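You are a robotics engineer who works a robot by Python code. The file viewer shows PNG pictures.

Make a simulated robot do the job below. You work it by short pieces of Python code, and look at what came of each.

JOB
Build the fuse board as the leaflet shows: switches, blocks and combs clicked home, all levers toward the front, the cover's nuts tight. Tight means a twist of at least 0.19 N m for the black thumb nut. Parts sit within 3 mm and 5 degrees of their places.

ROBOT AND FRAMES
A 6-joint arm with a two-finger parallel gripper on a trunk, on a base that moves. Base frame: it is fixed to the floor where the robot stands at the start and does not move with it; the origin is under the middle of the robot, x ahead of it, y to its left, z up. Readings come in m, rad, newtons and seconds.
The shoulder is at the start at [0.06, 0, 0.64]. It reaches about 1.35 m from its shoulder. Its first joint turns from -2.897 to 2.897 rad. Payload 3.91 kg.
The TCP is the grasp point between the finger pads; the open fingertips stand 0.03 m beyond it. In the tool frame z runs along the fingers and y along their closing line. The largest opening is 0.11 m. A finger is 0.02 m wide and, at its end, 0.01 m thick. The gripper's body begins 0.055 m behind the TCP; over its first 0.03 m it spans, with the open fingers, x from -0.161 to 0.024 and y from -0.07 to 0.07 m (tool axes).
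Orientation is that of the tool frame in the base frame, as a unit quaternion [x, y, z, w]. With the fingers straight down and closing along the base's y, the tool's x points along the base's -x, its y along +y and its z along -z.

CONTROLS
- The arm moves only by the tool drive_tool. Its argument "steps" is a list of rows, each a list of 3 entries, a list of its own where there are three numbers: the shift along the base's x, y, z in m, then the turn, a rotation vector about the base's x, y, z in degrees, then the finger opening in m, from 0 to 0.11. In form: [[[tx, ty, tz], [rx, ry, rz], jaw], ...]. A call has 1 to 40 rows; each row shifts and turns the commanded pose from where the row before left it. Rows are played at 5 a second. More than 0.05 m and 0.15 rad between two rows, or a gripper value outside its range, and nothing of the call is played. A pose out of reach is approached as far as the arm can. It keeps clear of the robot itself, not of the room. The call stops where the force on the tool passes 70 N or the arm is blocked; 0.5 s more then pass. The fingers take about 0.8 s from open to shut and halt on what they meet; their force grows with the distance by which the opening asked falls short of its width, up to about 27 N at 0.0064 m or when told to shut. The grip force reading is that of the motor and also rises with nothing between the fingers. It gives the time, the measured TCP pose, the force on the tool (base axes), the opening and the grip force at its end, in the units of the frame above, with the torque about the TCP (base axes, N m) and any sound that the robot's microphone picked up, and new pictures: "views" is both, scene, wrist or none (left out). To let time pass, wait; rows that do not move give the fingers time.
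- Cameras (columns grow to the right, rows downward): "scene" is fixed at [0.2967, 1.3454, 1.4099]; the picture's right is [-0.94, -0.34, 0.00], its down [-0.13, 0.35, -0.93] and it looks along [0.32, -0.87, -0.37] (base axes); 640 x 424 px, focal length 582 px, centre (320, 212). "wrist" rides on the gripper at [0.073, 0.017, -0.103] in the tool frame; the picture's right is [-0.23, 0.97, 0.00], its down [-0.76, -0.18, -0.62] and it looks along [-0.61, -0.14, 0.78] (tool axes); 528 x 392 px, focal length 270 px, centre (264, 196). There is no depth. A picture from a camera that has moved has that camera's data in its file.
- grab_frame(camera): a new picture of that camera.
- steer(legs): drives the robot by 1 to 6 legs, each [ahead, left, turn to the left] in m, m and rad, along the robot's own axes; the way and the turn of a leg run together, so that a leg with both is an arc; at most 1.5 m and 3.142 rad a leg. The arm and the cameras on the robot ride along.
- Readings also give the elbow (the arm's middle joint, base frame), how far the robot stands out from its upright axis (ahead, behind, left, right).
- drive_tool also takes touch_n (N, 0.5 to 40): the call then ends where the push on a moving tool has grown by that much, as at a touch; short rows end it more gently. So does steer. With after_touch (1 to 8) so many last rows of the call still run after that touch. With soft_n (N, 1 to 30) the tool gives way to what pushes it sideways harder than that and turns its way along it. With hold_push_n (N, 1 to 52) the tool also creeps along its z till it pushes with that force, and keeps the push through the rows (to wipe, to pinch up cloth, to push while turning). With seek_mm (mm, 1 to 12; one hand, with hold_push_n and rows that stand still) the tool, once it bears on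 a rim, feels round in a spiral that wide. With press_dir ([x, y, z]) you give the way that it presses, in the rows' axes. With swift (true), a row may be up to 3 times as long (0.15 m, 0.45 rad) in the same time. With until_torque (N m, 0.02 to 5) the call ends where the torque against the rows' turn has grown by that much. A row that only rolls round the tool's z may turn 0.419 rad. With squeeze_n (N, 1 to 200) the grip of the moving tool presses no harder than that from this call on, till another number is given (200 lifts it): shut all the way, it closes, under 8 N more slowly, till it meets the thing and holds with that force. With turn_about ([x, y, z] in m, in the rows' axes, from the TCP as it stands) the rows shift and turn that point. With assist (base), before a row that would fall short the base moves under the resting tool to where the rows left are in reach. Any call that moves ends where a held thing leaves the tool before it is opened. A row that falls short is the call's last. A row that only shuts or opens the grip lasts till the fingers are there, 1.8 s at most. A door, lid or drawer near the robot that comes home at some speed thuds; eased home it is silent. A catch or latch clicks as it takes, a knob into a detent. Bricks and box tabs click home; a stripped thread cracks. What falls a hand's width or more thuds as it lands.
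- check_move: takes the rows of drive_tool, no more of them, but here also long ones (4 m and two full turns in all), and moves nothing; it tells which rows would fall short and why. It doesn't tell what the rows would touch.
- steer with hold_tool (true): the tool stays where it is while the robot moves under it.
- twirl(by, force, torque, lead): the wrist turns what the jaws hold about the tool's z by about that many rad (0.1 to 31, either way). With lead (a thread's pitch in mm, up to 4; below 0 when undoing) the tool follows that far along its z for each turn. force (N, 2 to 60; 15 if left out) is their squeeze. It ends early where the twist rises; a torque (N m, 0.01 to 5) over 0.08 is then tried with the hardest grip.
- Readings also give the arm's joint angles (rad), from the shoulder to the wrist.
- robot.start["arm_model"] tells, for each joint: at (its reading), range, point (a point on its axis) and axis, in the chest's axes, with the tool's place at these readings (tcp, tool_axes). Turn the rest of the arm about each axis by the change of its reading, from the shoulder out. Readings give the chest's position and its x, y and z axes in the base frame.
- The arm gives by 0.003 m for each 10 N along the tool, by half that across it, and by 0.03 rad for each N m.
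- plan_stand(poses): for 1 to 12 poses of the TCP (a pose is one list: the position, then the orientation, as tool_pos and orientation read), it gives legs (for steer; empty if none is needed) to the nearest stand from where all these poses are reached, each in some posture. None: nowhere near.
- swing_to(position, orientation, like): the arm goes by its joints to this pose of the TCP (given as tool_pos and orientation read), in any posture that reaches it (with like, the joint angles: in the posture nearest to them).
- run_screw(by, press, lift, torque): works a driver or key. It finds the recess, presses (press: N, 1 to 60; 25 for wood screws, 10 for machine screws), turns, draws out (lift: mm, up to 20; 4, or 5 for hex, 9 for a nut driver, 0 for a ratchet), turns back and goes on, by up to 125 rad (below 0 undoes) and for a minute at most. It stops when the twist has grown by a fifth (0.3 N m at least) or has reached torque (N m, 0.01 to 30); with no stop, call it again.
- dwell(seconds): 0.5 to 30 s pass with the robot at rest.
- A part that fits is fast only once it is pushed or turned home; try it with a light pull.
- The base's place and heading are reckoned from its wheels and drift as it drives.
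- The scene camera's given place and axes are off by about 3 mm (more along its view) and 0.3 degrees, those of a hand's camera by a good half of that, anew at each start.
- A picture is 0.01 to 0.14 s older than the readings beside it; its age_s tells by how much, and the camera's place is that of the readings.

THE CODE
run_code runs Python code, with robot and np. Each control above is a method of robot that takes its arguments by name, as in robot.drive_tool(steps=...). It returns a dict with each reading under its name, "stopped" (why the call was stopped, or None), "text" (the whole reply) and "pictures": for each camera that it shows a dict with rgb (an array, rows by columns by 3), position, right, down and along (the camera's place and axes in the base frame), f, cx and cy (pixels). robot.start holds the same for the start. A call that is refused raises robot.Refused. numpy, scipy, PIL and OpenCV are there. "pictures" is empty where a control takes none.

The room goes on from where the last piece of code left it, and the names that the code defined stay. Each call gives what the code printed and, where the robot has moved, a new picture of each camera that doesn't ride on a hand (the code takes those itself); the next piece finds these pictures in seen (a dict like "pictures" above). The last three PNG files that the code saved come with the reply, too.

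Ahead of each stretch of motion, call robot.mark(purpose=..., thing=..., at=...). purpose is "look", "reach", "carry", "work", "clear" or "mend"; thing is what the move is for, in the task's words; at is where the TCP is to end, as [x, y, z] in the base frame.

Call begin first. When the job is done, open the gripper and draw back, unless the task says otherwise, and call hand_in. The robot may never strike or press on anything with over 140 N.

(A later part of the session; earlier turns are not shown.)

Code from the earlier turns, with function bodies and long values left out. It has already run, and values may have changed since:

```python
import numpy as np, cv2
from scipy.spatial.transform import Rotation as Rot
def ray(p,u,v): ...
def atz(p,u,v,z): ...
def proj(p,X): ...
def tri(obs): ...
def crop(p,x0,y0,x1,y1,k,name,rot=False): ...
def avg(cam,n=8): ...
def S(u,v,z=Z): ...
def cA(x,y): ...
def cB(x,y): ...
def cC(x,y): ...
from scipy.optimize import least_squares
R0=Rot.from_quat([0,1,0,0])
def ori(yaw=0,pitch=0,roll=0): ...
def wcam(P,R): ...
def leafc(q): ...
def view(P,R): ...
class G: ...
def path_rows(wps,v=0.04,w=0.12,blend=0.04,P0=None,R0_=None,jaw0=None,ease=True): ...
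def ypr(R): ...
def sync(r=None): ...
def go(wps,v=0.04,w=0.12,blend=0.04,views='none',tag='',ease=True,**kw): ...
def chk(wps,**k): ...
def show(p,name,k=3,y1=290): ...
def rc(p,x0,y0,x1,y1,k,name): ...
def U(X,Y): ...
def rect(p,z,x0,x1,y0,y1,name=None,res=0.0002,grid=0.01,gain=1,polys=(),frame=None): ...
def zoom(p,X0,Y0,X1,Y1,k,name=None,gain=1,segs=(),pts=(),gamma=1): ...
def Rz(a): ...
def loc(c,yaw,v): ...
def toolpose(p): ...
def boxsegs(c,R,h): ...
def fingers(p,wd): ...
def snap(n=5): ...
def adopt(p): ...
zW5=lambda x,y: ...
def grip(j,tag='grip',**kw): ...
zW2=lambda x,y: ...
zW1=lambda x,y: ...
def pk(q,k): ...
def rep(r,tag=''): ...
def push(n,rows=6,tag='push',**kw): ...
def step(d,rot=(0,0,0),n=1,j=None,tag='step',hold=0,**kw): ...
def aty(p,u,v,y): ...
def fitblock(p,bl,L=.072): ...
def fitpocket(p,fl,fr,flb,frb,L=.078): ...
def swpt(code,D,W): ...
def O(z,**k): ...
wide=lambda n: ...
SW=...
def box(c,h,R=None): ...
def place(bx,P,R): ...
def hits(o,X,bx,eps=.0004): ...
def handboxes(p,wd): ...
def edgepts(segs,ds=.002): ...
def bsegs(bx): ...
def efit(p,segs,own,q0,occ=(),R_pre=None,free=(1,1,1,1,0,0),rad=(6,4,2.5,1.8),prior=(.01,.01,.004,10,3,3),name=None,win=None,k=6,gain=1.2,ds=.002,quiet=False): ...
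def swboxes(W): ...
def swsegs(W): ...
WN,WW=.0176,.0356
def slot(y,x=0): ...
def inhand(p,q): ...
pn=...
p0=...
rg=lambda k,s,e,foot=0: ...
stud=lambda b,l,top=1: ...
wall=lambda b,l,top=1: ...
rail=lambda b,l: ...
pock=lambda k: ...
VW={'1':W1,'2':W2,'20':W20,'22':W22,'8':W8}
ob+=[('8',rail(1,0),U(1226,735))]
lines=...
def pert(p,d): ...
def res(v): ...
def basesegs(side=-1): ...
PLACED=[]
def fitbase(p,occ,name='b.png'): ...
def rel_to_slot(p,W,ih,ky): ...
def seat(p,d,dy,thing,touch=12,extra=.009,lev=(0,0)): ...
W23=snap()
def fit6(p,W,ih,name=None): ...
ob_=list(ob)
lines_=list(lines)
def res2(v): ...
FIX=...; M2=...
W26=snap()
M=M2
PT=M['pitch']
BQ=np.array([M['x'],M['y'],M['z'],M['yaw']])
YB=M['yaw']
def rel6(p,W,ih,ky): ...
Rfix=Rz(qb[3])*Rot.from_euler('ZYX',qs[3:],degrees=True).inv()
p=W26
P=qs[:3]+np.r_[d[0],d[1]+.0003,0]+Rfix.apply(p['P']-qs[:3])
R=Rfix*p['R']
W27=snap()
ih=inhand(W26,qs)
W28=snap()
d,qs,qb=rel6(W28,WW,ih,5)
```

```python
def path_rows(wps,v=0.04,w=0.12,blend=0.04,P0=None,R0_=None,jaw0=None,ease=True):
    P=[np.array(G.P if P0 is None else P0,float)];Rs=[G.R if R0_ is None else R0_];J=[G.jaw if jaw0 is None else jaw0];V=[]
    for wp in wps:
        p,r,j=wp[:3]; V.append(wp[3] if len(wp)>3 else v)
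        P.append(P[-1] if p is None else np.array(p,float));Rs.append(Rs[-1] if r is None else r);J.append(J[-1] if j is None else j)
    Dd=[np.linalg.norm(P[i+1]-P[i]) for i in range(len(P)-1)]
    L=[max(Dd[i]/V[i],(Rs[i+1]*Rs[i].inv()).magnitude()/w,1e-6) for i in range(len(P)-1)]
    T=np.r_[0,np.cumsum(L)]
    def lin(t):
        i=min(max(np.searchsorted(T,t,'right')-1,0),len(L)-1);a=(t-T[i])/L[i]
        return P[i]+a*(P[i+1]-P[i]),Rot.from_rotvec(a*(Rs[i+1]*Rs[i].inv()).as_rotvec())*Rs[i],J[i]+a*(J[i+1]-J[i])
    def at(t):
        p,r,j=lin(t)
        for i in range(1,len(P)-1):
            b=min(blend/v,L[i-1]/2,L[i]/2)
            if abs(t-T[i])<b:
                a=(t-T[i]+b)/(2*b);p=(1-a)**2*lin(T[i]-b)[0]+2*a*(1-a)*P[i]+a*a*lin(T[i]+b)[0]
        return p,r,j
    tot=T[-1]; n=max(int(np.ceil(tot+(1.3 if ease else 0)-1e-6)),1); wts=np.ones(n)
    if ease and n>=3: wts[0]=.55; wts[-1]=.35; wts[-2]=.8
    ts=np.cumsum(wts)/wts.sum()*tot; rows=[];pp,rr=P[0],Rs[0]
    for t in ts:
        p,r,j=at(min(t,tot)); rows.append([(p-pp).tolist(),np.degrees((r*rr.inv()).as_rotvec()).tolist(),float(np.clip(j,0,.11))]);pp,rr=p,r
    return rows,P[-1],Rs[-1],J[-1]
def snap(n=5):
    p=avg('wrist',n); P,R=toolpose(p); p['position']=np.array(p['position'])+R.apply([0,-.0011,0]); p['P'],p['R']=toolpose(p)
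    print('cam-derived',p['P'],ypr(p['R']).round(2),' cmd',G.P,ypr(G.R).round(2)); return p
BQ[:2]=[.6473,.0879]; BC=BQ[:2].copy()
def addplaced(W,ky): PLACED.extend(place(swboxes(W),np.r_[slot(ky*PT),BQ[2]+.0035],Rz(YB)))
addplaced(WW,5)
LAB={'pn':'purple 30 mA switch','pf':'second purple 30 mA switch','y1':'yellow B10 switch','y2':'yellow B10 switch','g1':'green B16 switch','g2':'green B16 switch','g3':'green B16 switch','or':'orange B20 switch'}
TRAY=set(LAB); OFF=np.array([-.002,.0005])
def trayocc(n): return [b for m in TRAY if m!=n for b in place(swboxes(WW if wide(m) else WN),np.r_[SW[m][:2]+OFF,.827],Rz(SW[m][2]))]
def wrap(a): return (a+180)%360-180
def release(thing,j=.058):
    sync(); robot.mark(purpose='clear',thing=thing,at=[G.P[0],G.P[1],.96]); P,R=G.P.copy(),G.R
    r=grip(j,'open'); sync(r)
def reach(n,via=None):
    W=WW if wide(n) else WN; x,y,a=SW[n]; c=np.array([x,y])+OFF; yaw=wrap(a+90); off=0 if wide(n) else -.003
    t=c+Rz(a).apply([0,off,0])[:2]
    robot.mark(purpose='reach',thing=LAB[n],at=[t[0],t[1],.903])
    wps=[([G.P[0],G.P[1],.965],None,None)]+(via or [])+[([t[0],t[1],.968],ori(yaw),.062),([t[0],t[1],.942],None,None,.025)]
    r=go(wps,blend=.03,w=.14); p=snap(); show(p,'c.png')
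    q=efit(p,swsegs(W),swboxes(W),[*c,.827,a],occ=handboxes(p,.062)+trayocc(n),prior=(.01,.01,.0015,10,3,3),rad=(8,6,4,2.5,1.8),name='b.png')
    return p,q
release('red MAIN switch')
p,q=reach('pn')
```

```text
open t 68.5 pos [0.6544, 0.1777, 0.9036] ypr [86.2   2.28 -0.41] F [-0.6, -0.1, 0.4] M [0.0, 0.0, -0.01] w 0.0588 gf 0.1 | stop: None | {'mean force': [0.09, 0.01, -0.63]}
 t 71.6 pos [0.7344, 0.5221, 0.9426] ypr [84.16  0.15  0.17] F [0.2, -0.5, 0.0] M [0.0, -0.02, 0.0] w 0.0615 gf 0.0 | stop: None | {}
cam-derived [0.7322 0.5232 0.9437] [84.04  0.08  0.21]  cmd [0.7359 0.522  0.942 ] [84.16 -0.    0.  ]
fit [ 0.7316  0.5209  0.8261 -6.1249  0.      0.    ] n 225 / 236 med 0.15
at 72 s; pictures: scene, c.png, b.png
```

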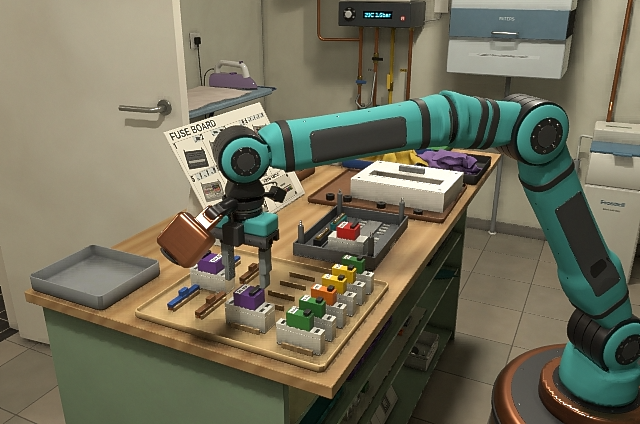

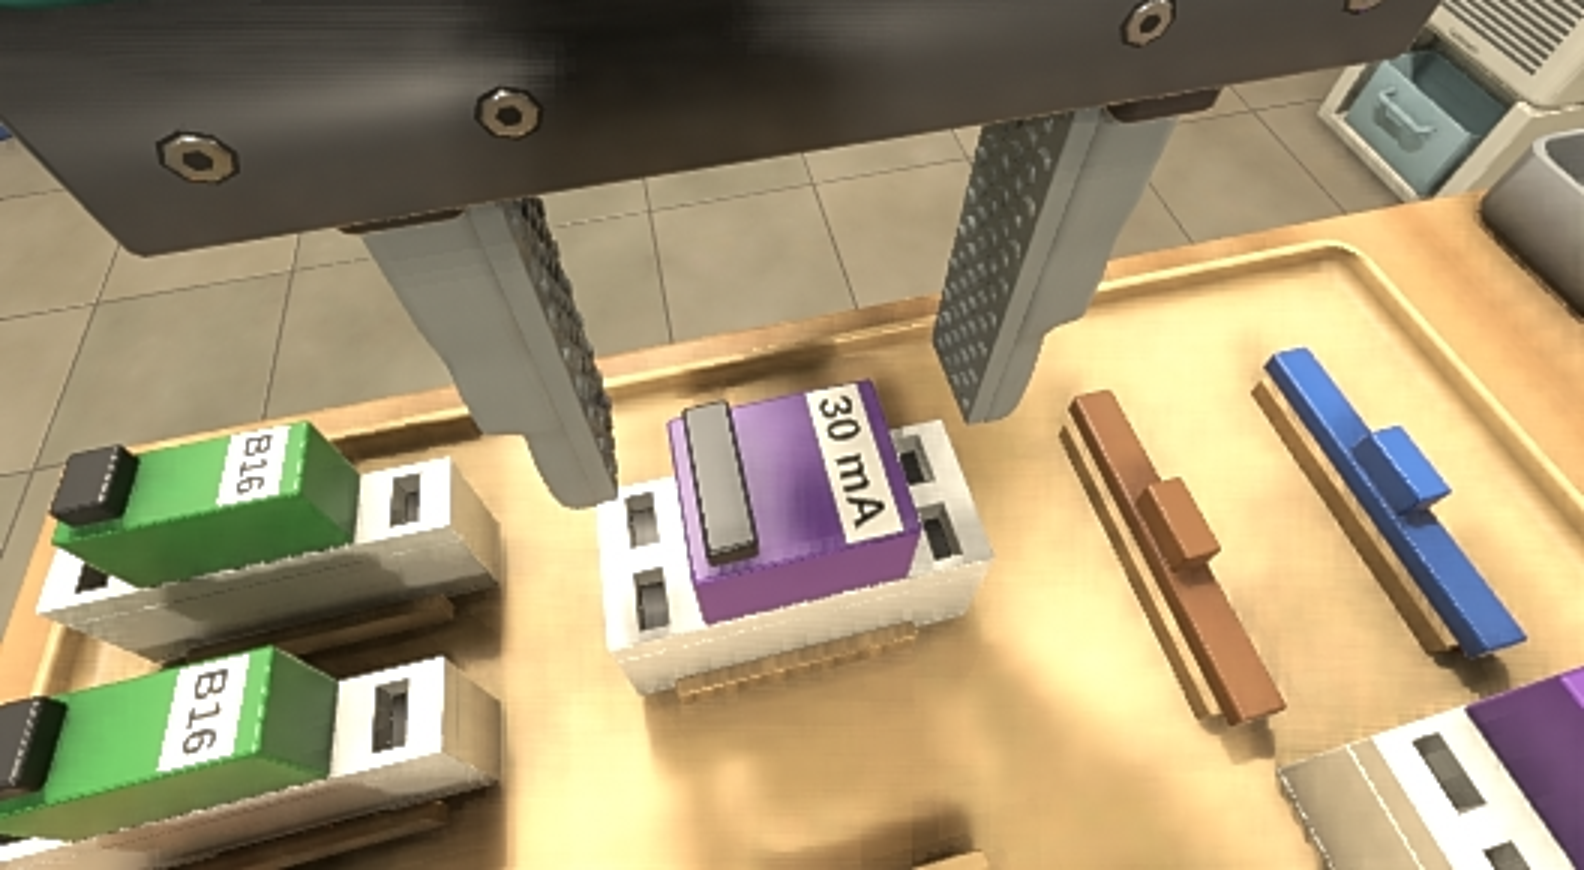

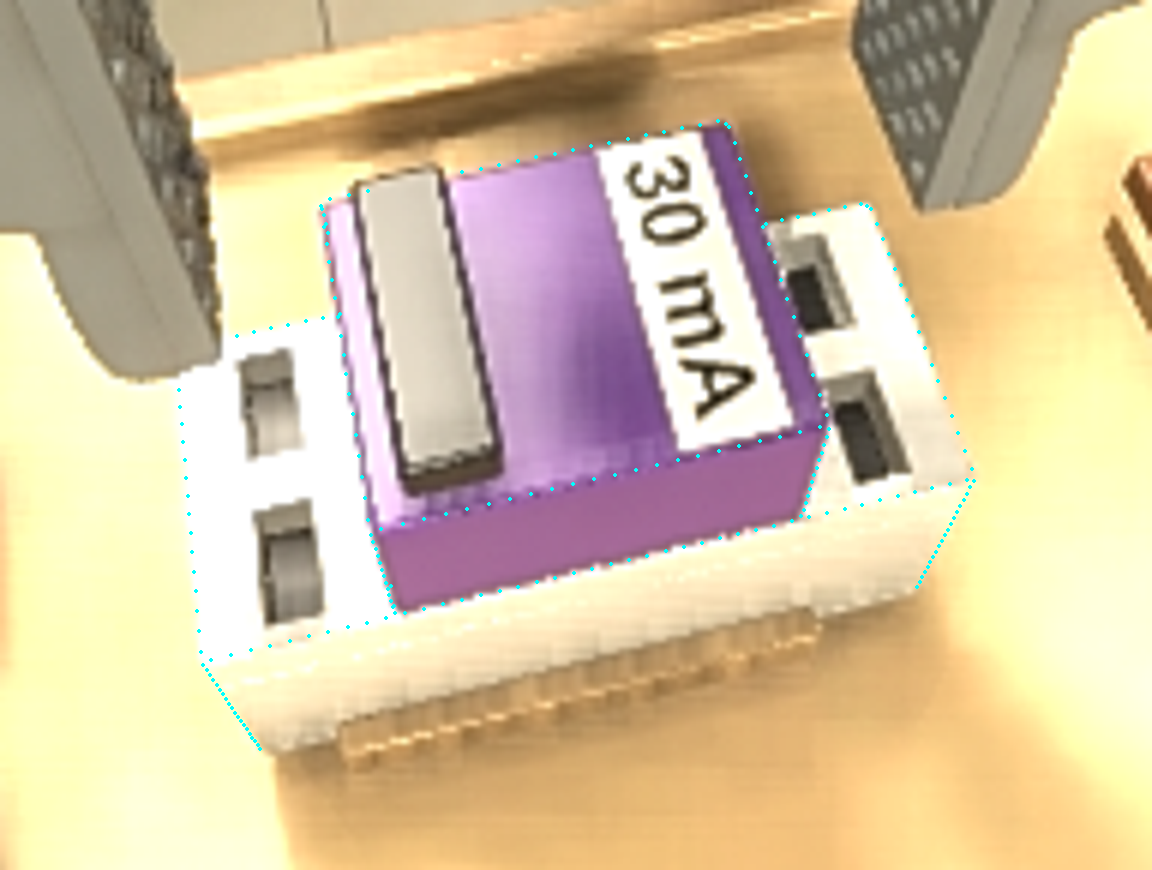

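```python
def sync(r=None):
    r=r or G.last; G.R=Rot.from_quat(r['orientation']); G.P=np.array(r['tool_pos'])+[-.0014,.0001,0]+(G.R*R0.inv()).apply([.0006,0,0])
def take(n,p,q,ky,via=None):
    W=WW if wide(n) else WN; off=0 if wide(n) else -.003
    adopt(p); t=q[:2]+Rz(q[3]).apply([0,off,0])[:2]; zt=.5*(q[2]+.8267)+.0757
    r=go([([t[0],t[1],zt],ori(wrap(q[3]+90)),.058)],v=.018)
    r=grip(0); p=snap(); TRAY.discard(n)
    q=efit(p,swsegs(W),swboxes(W),q[:4],occ=handboxes(p,.045)+trayocc(n),prior=(.01,.01,.002,10,3,3),name='a.png'); ih=inhand(p,q); print('in hand',ih[0],ih[1].as_euler('ZYX',degrees=True))
    assert .041<r['grip_width']<.047
    R=ori(YB+90); s=slot(ky*PT-.005); s1=slot(ky*PT-.013); o=(R*R0.inv()).apply(ih[0]); zt=BQ[2]+.0035-o[2]
    robot.mark(purpose='carry',thing=LAB[n],at=[*(slot(ky*PT)-o[:2]),zt])
    G.P=.5*(G.P+p['P'])
    wps=[([G.P[0],G.P[1],1.005],None,None)]+(via or [])+[([*(s1-o[:2]),1.012],R,None),([*(s-o[:2]),zt+.018],None,None,.028)]
    r=go(wps,blend=.028,w=.14); p=snap(); show(p,'c.png')
    d,qs,qb=rel6(p,W,ih,ky); return p,ih,d,qs,qb
p,ih,d,qs,qb=take('pn',p,q,3)
```

```text
t 72.9 pos [0.7337, 0.5204, 0.9032] ypr [84.16  0.15  0.17] F [-1.2, -0.1, 0.2] M [0.05, 0.02, 0.02] w 0.0587 gf 0.1 | stop: None | {}
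grip t 74.3 pos [0.7348, 0.5201, 0.9027] ypr [84.16  0.15  0.17] F [-0.7, -0.6, -0.9] M [0.03, -0.02, 0.01] w 0.0444 gf 26.8 | stop: None | {'mean force': [-0.2, 0.03, 0.22]}
cam-derived [0.7336 0.5206 0.902 ] [84.1   0.12  0.13]  cmd [0.7316 0.5209 0.9021] [83.88 -0.    0.  ]
fit [ 0.7335  0.5212  0.8263 -6.226   0.      0.    ] n 194 / 204 med 0.16
in hand [ 0.0005 -0.     -0.0757] [-90.324   -0.1356  -0.1171]
 t 79.0 pos [0.6519, 0.1335, 0.9247] ypr [86.51 -0.    0.  ] F [0.1, -0.1, -1.8] M [-0.02, 0.0, -0.01] w 0.0444 gf 27.3 | stop: None | {}
cam-derived [0.6501 0.1344 0.9243] [86.48  0.01 -0.04]  cmd [0.6503 0.1363 0.9237] [86.45 -0.    0.  ]
fit [ 0.6502  0.1344  0.8489 -3.5849 -0.267  -0.6378] n 194 / 204 med 0.22
  in hand [-0.0001 -0.     -0.0754] [-90.0646  -0.2274  -0.6449]
pre dy -0.0005 20
fit [ 0.6466  0.0873  0.8265 -3.509   0.      0.    ] n 107 / 107 med 0.1
target [0.6499 0.1411 0.8265] d [-0.0003  0.0068 -0.0225] dyaw 0.08
at 79 s; pictures: scene, c.png, a.png, b.png
```

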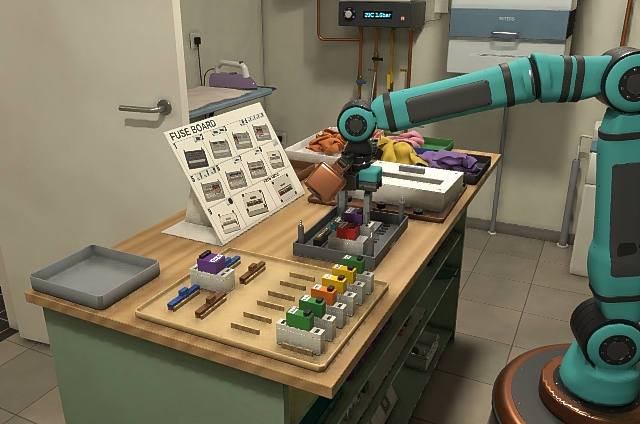

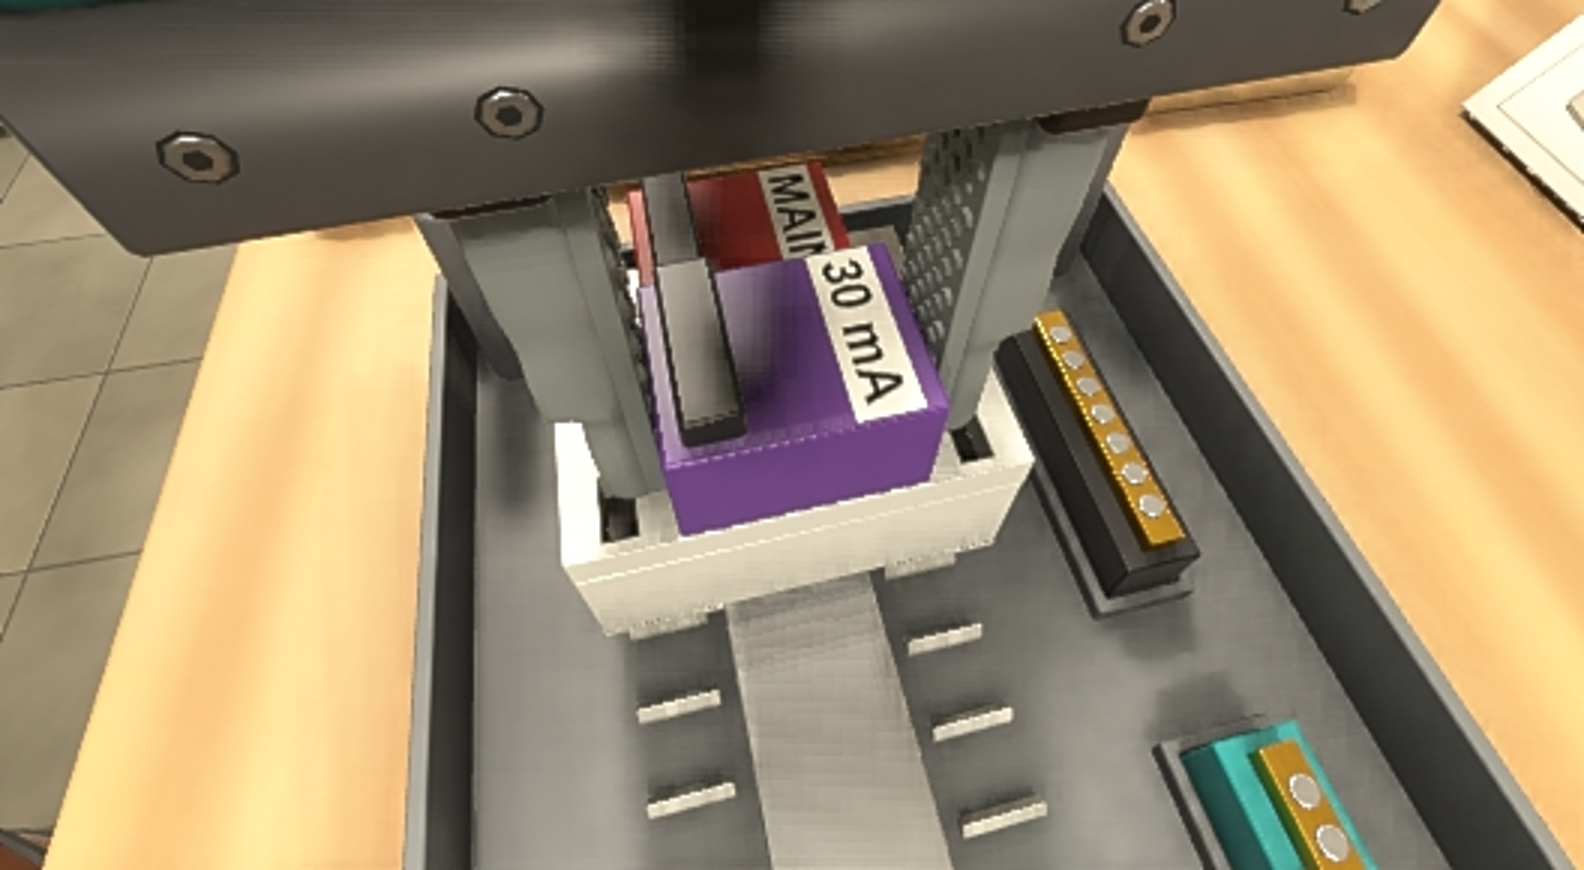

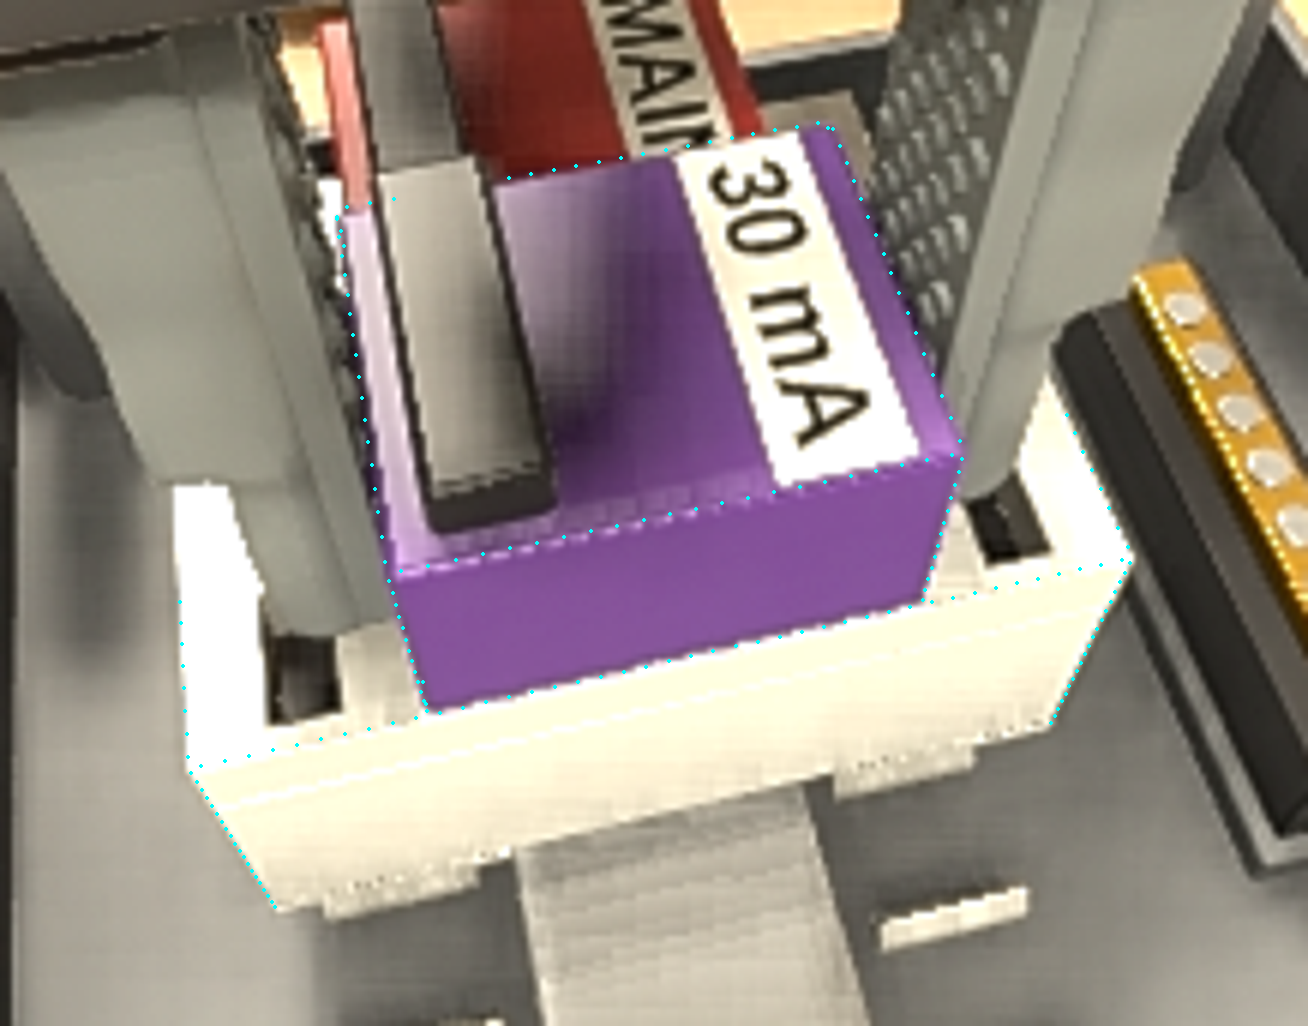

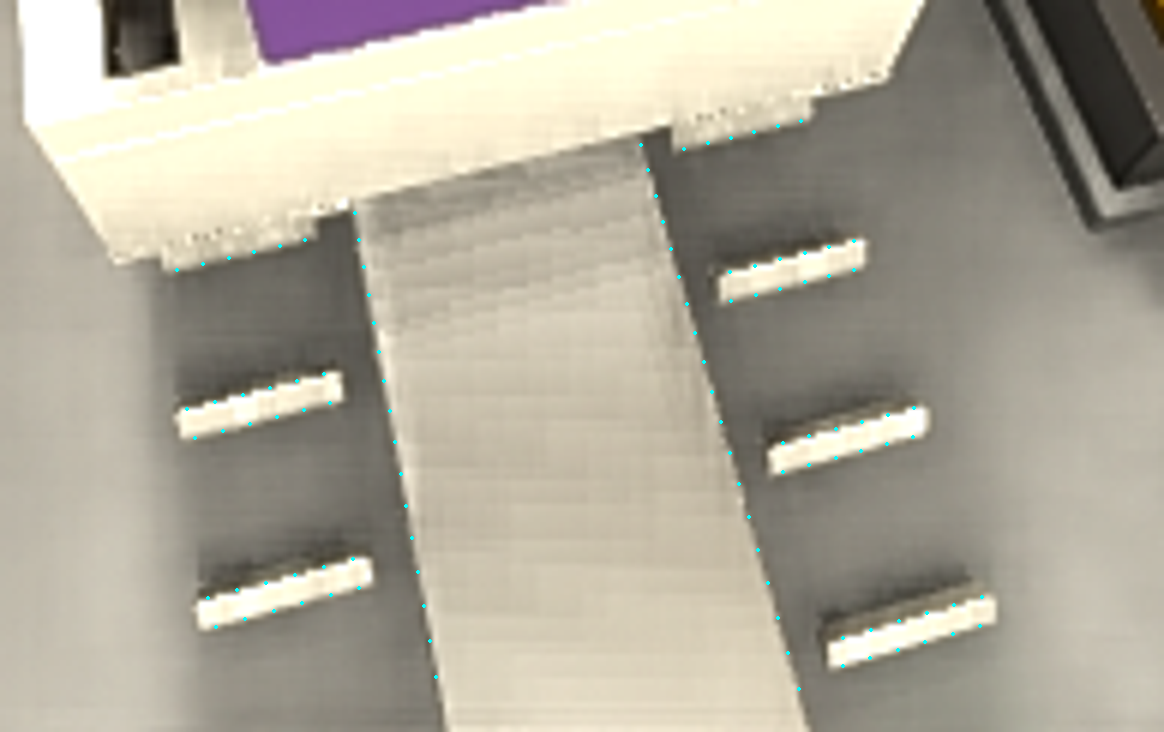

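```python
def put(n,p,ih,d,qs,qb,ky,by=.0007):
    W=WW if wide(n) else WN
    adopt(p); P=p['P']+np.r_[d[0]+.0002,d[1]+by,0]; e=ypr(p['R']); R=ori(e[0]+.7*(qb[3]-qs[3]),0,0); zs=d[2]+.0032
    Rf=R*p['R'].inv(); P[:2]+=((qs[:3]-p['P'])-Rf.apply(qs[:3]-p['P']))[:2]
    robot.mark(purpose='work',thing=LAB[n]+' onto the rail',at=[P[0],P[1],P[2]+zs])
    r=go([(P+[0,0,zs+.012],R,None),(P+[0,0,zs-.010],None,None)],v=.004,blend=.002,touch_n=14)
    ok=bool(r.get('heard'))
    if ok:
        z0=r['tool_pos'][2]; r=step([0,0,.002+max(r['force'][2]+2,0)/3200],n=1,hold=2,tag='pull'); ok=r['mean force'][2]<-4 and not r.get('heard')
    p=snap(); show(p,'c.png'); d,qs,qb=rel6(p,W,ih,ky); print('OK' if ok else 'NOT YET')
    if ok: addplaced(W,ky)
    return ok,p,d,qs,qb
ok,p,d,qs,qb=put('pn',p,ih,d,qs,qb,3)
```

```text
t 81.6 pos [0.6505, 0.1401, 0.9068] ypr [86.51  0.08  0.08] F [0.3, -1.1, -1.5] M [0.0, 0.02, 0.03] w 0.0442 gf 26.8 | stop: stopped in row 10: the force on the tool changed by as much as was asked; the commanded pose now lies on the row's line, as far along as the tool got | {'heard': 'snap', 'stopped in row 10': "the force on the tool changed by as much as was asked; the commanded pose now lies on the row's line, as far along as the tool got"}
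pull t 82.2 pos [0.6506, 0.1402, 0.9068] ypr [86.51  0.08  0.08] F [-2.7, -2.2, -7.2] M [0.04, -0.01, 0.02] w 0.0442 gf 26.8 | stop: None | {'mean force': [-3.22, -2.03, -6.3]}
cam-derived [0.6503 0.1421 0.9068] [86.48 -0.02  0.1 ]  cmd [0.6492 0.1409 0.9068] [86.51  0.08  0.08]
fit [ 0.65    0.1422  0.8309 -3.8111  0.1385 -0.7174] n 193 / 205 med 0.25
  in hand [ 0.0001  0.0001 -0.0759] [-90.2949   0.0348  -0.7006]
pre dy 0.0 17
fit [ 0.6465  0.0877  0.8282 -3.5375  0.      0.    ] n 110 / 112 med 0.1
target [0.6499 0.1415 0.8282] d [-0.0002 -0.0006 -0.0027] dyaw 0.27
OK
at 82 s; pictures: scene, c.png, a.png, b.png
```

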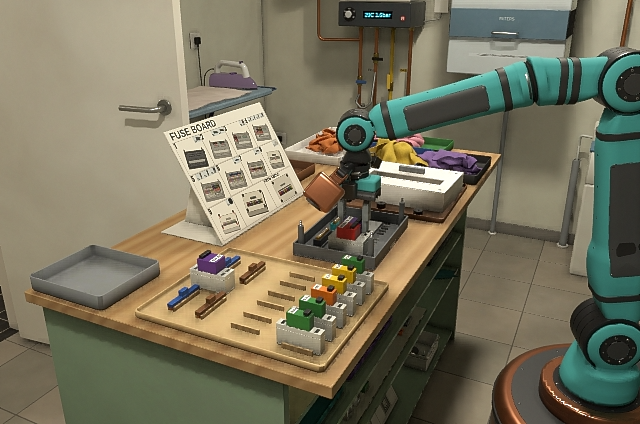

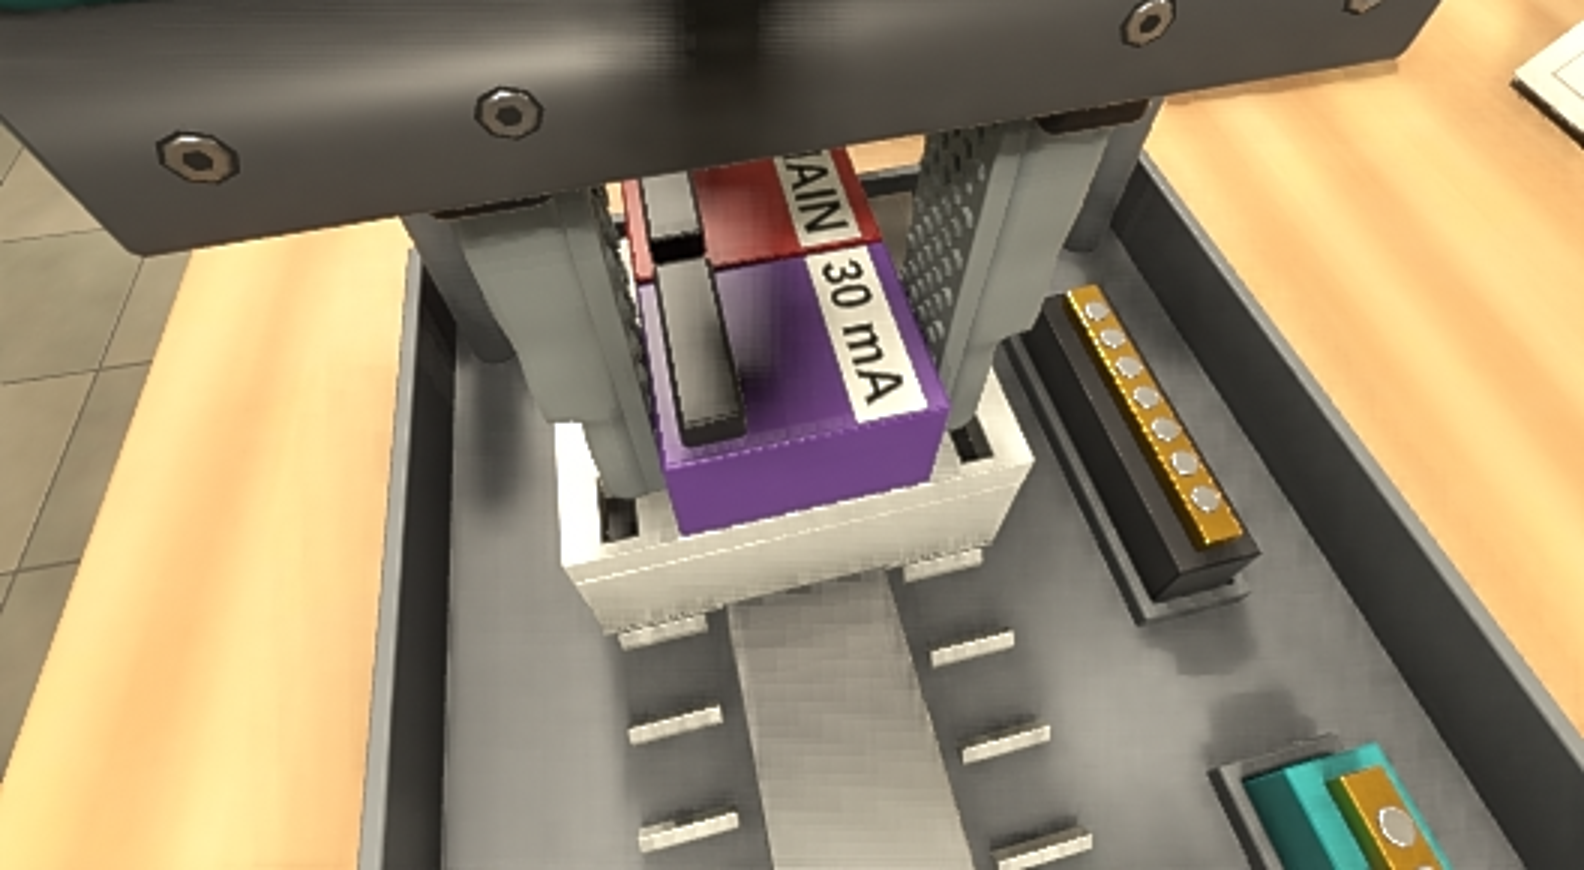

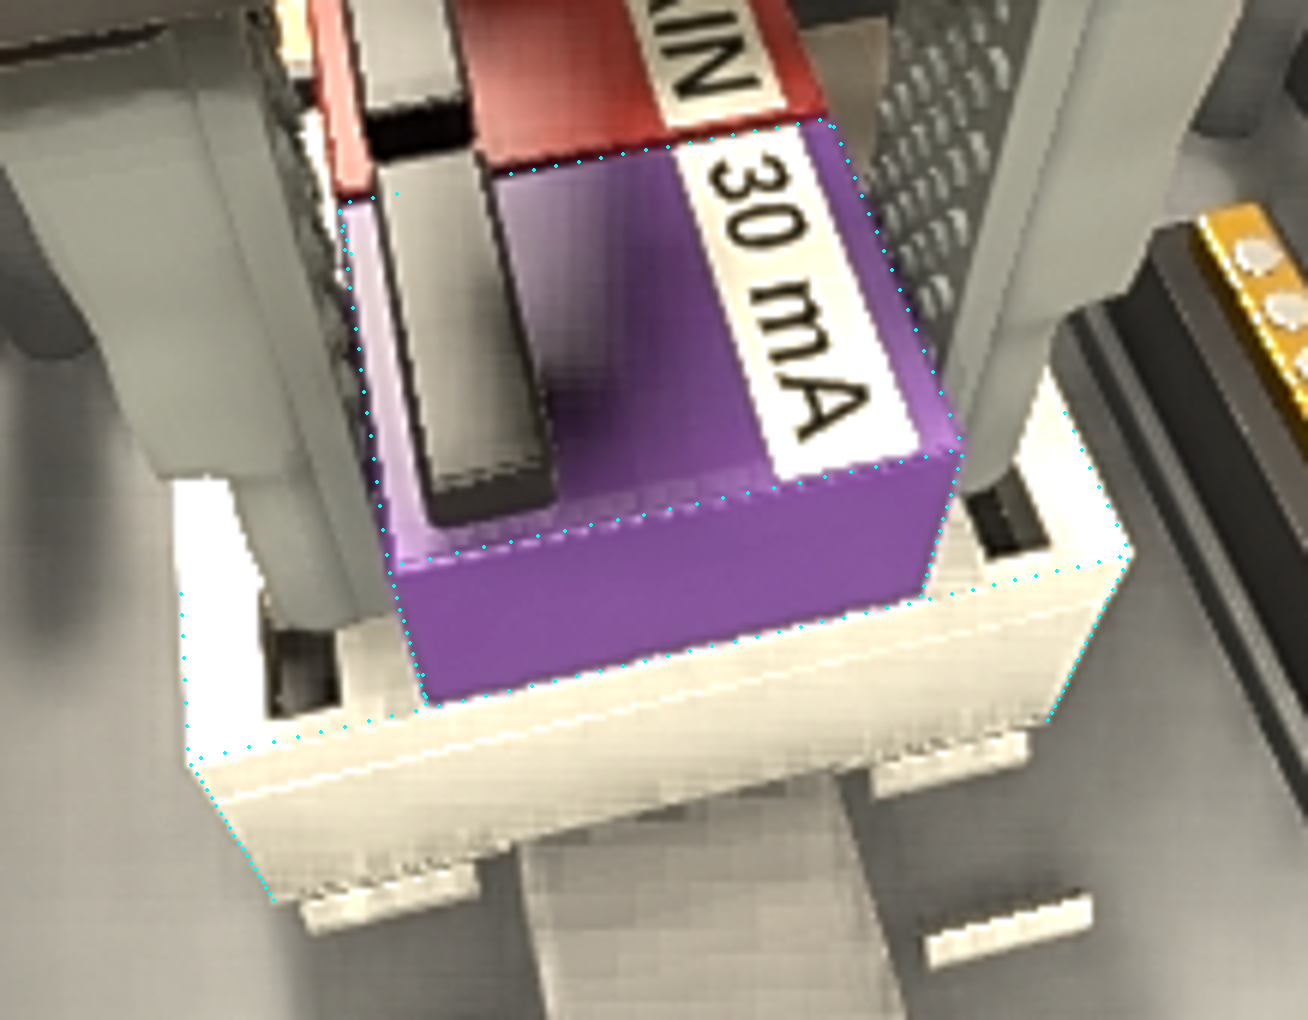

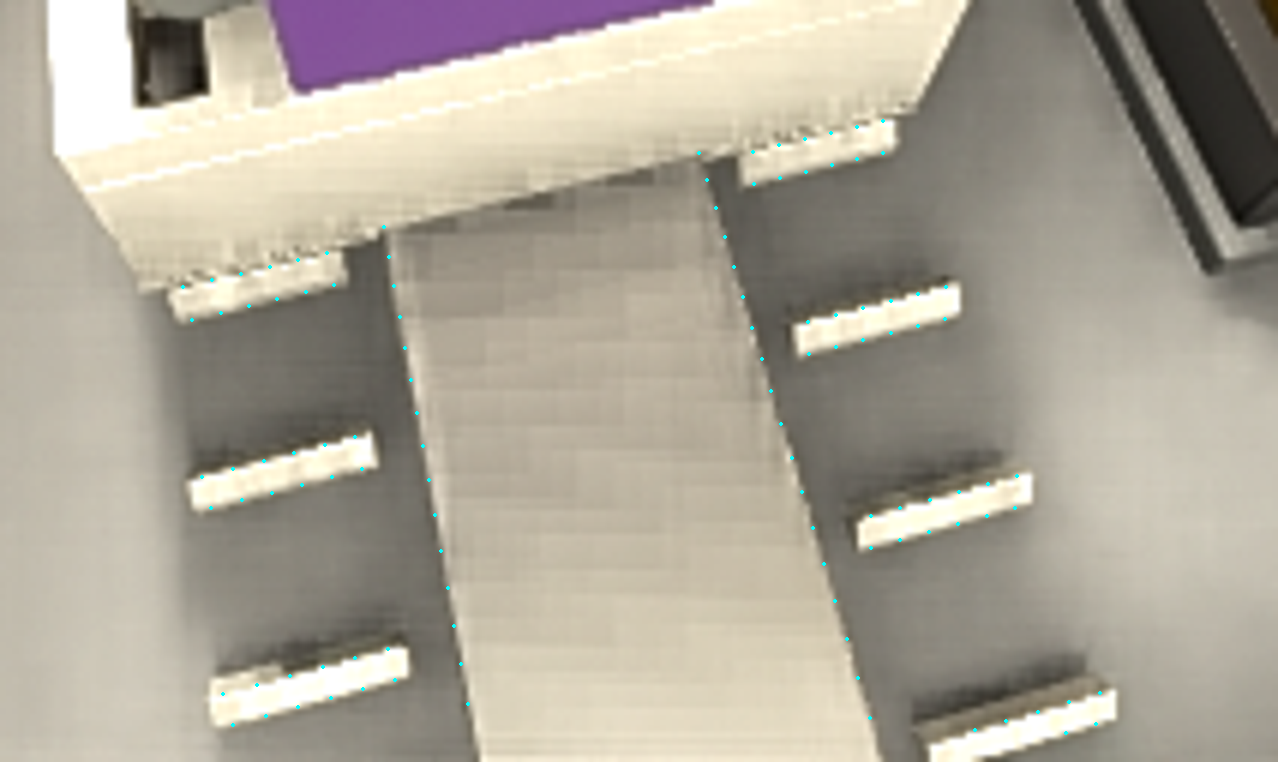

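```python
OFF=np.array([-.0035,.0003])
release('purple 30 mA switch')
p,q=reach('y2')
```

```text
open t 83.2 pos [0.6506, 0.1404, 0.9068] ypr [86.51  0.08  0.08] F [-0.5, 0.2, 0.1] M [0.01, 0.03, 0.03] w 0.0583 gf 0.0 | stop: None | {'mean force': [-0.03, -0.29, -1.08]}
 t 86.2 pos [0.6013, 0.3731, 0.9425] ypr [84.08 -0.24 -0.09] F [-0.6, 0.8, -0.1] M [-0.05, 0.0, 0.03] w 0.0625 gf 0.1 | stop: None | {}
cam-derived [0.5999 0.3728 0.9427] [84.12 -0.19 -0.05]  cmd [0.5978 0.3717 0.942 ] [84.03 -0.    0.  ]
fit [ 0.5993  0.3754  0.8265 -5.9968  0.      0.    ] n 200 / 201 med 0.22
at 86 s; pictures: scene, c.png, b.png
```

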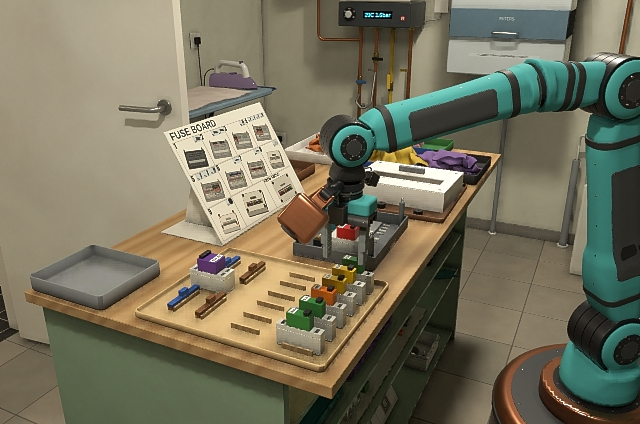

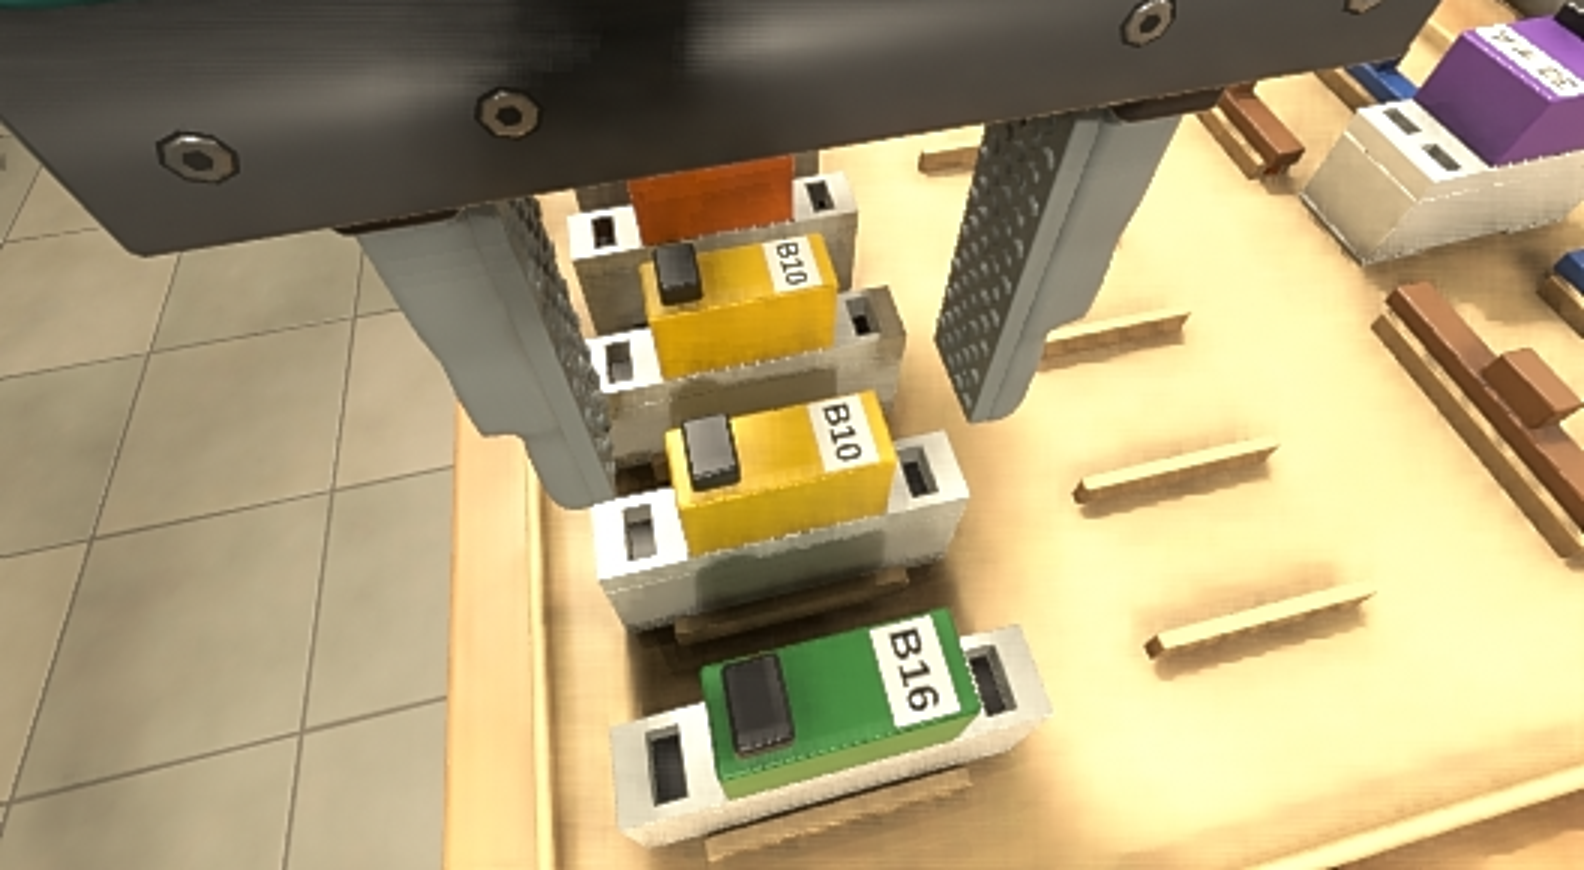

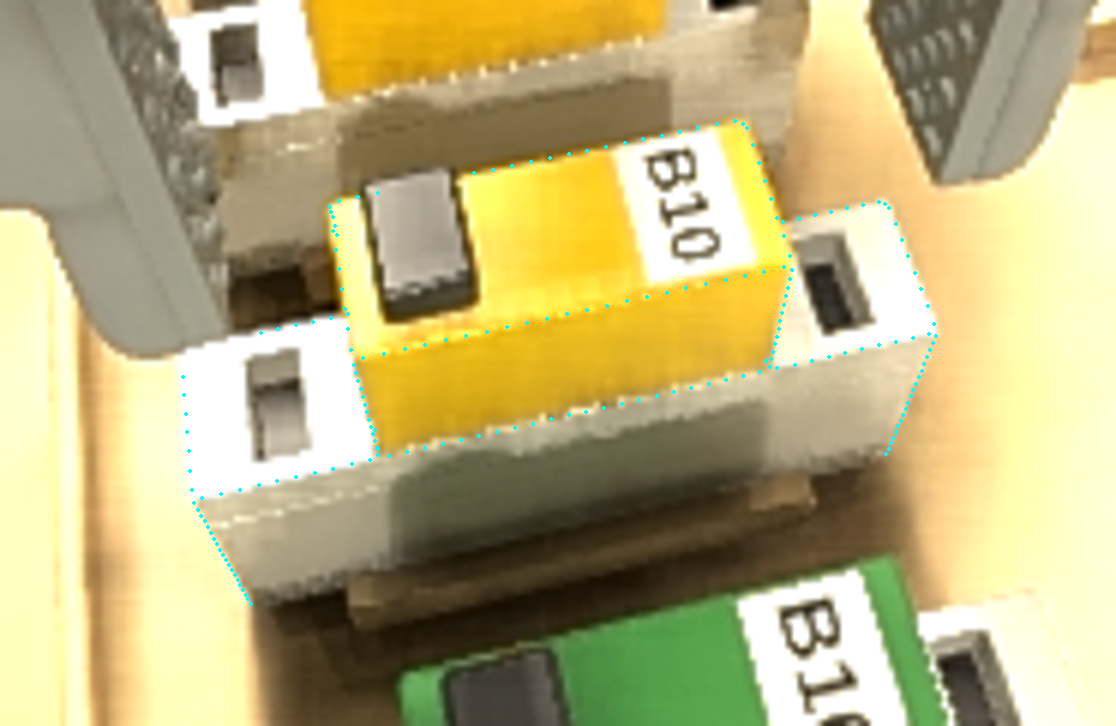

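```python
WN,WW=.0171,.0351
p,ih,d,qs,qb=take('y2',p,q,1.5)
```

```text
t 87.6 pos [0.5994, 0.3706, 0.9015] ypr [84.09  0.08  0.09] F [-1.2, 0.6, 0.2] M [0.02, -0.01, -0.04] w 0.0585 gf 0.0 | stop: None | {}
grip t 88.6 pos [0.5992, 0.371, 0.9012] ypr [84.16  0.09 -0.24] F [-0.1, 0.1, -0.5] M [-0.05, -0.04, -0.01] w 0.0444 gf 27.0 | stop: None | {'mean force': [0.2, 0.15, 0.37]}
cam-derived [0.5997 0.372  0.9026] [84.12  0.11 -0.32]  cmd [0.599  0.3724 0.9023] [84. -0.  0.]
fit [ 0.6002  0.3758  0.8273 -5.9331  0.      0.    ] n 161 / 162 med 0.2
in hand [ 0.0037  0.0003 -0.0754] [-90.0577   0.3172  -0.1088]
 t 92.6 pos [0.6485, 0.105, 0.9229] ypr [86.27  0.08  0.08] F [0.5, 0.0, -0.7] M [-0.03, 0.02, -0.03] w 0.0444 gf 27.3 | stop: None | {}
cam-derived [0.6481 0.106  0.9223] [86.26  0.1   0.1 ]  cmd [0.6487 0.1061 0.9233] [86.45 -0.    0.  ]
fit [ 0.6481  0.1093  0.8469 -3.5496  0.1279 -0.4975] n 157 / 163 med 0.18
  in hand [ 0.0031  0.     -0.0754] [-89.8084   0.0271  -0.6011]
pre dy 0.0 16
fit [ 0.6471  0.0876  0.8266 -3.6325  0.      0.    ] n 122 / 122 med 0.1
target [0.6488 0.1145 0.8266] d [ 0.0007  0.0052 -0.0203] dyaw -0.08
at 93 s; pictures: scene, c.png, a.png, b.png
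```

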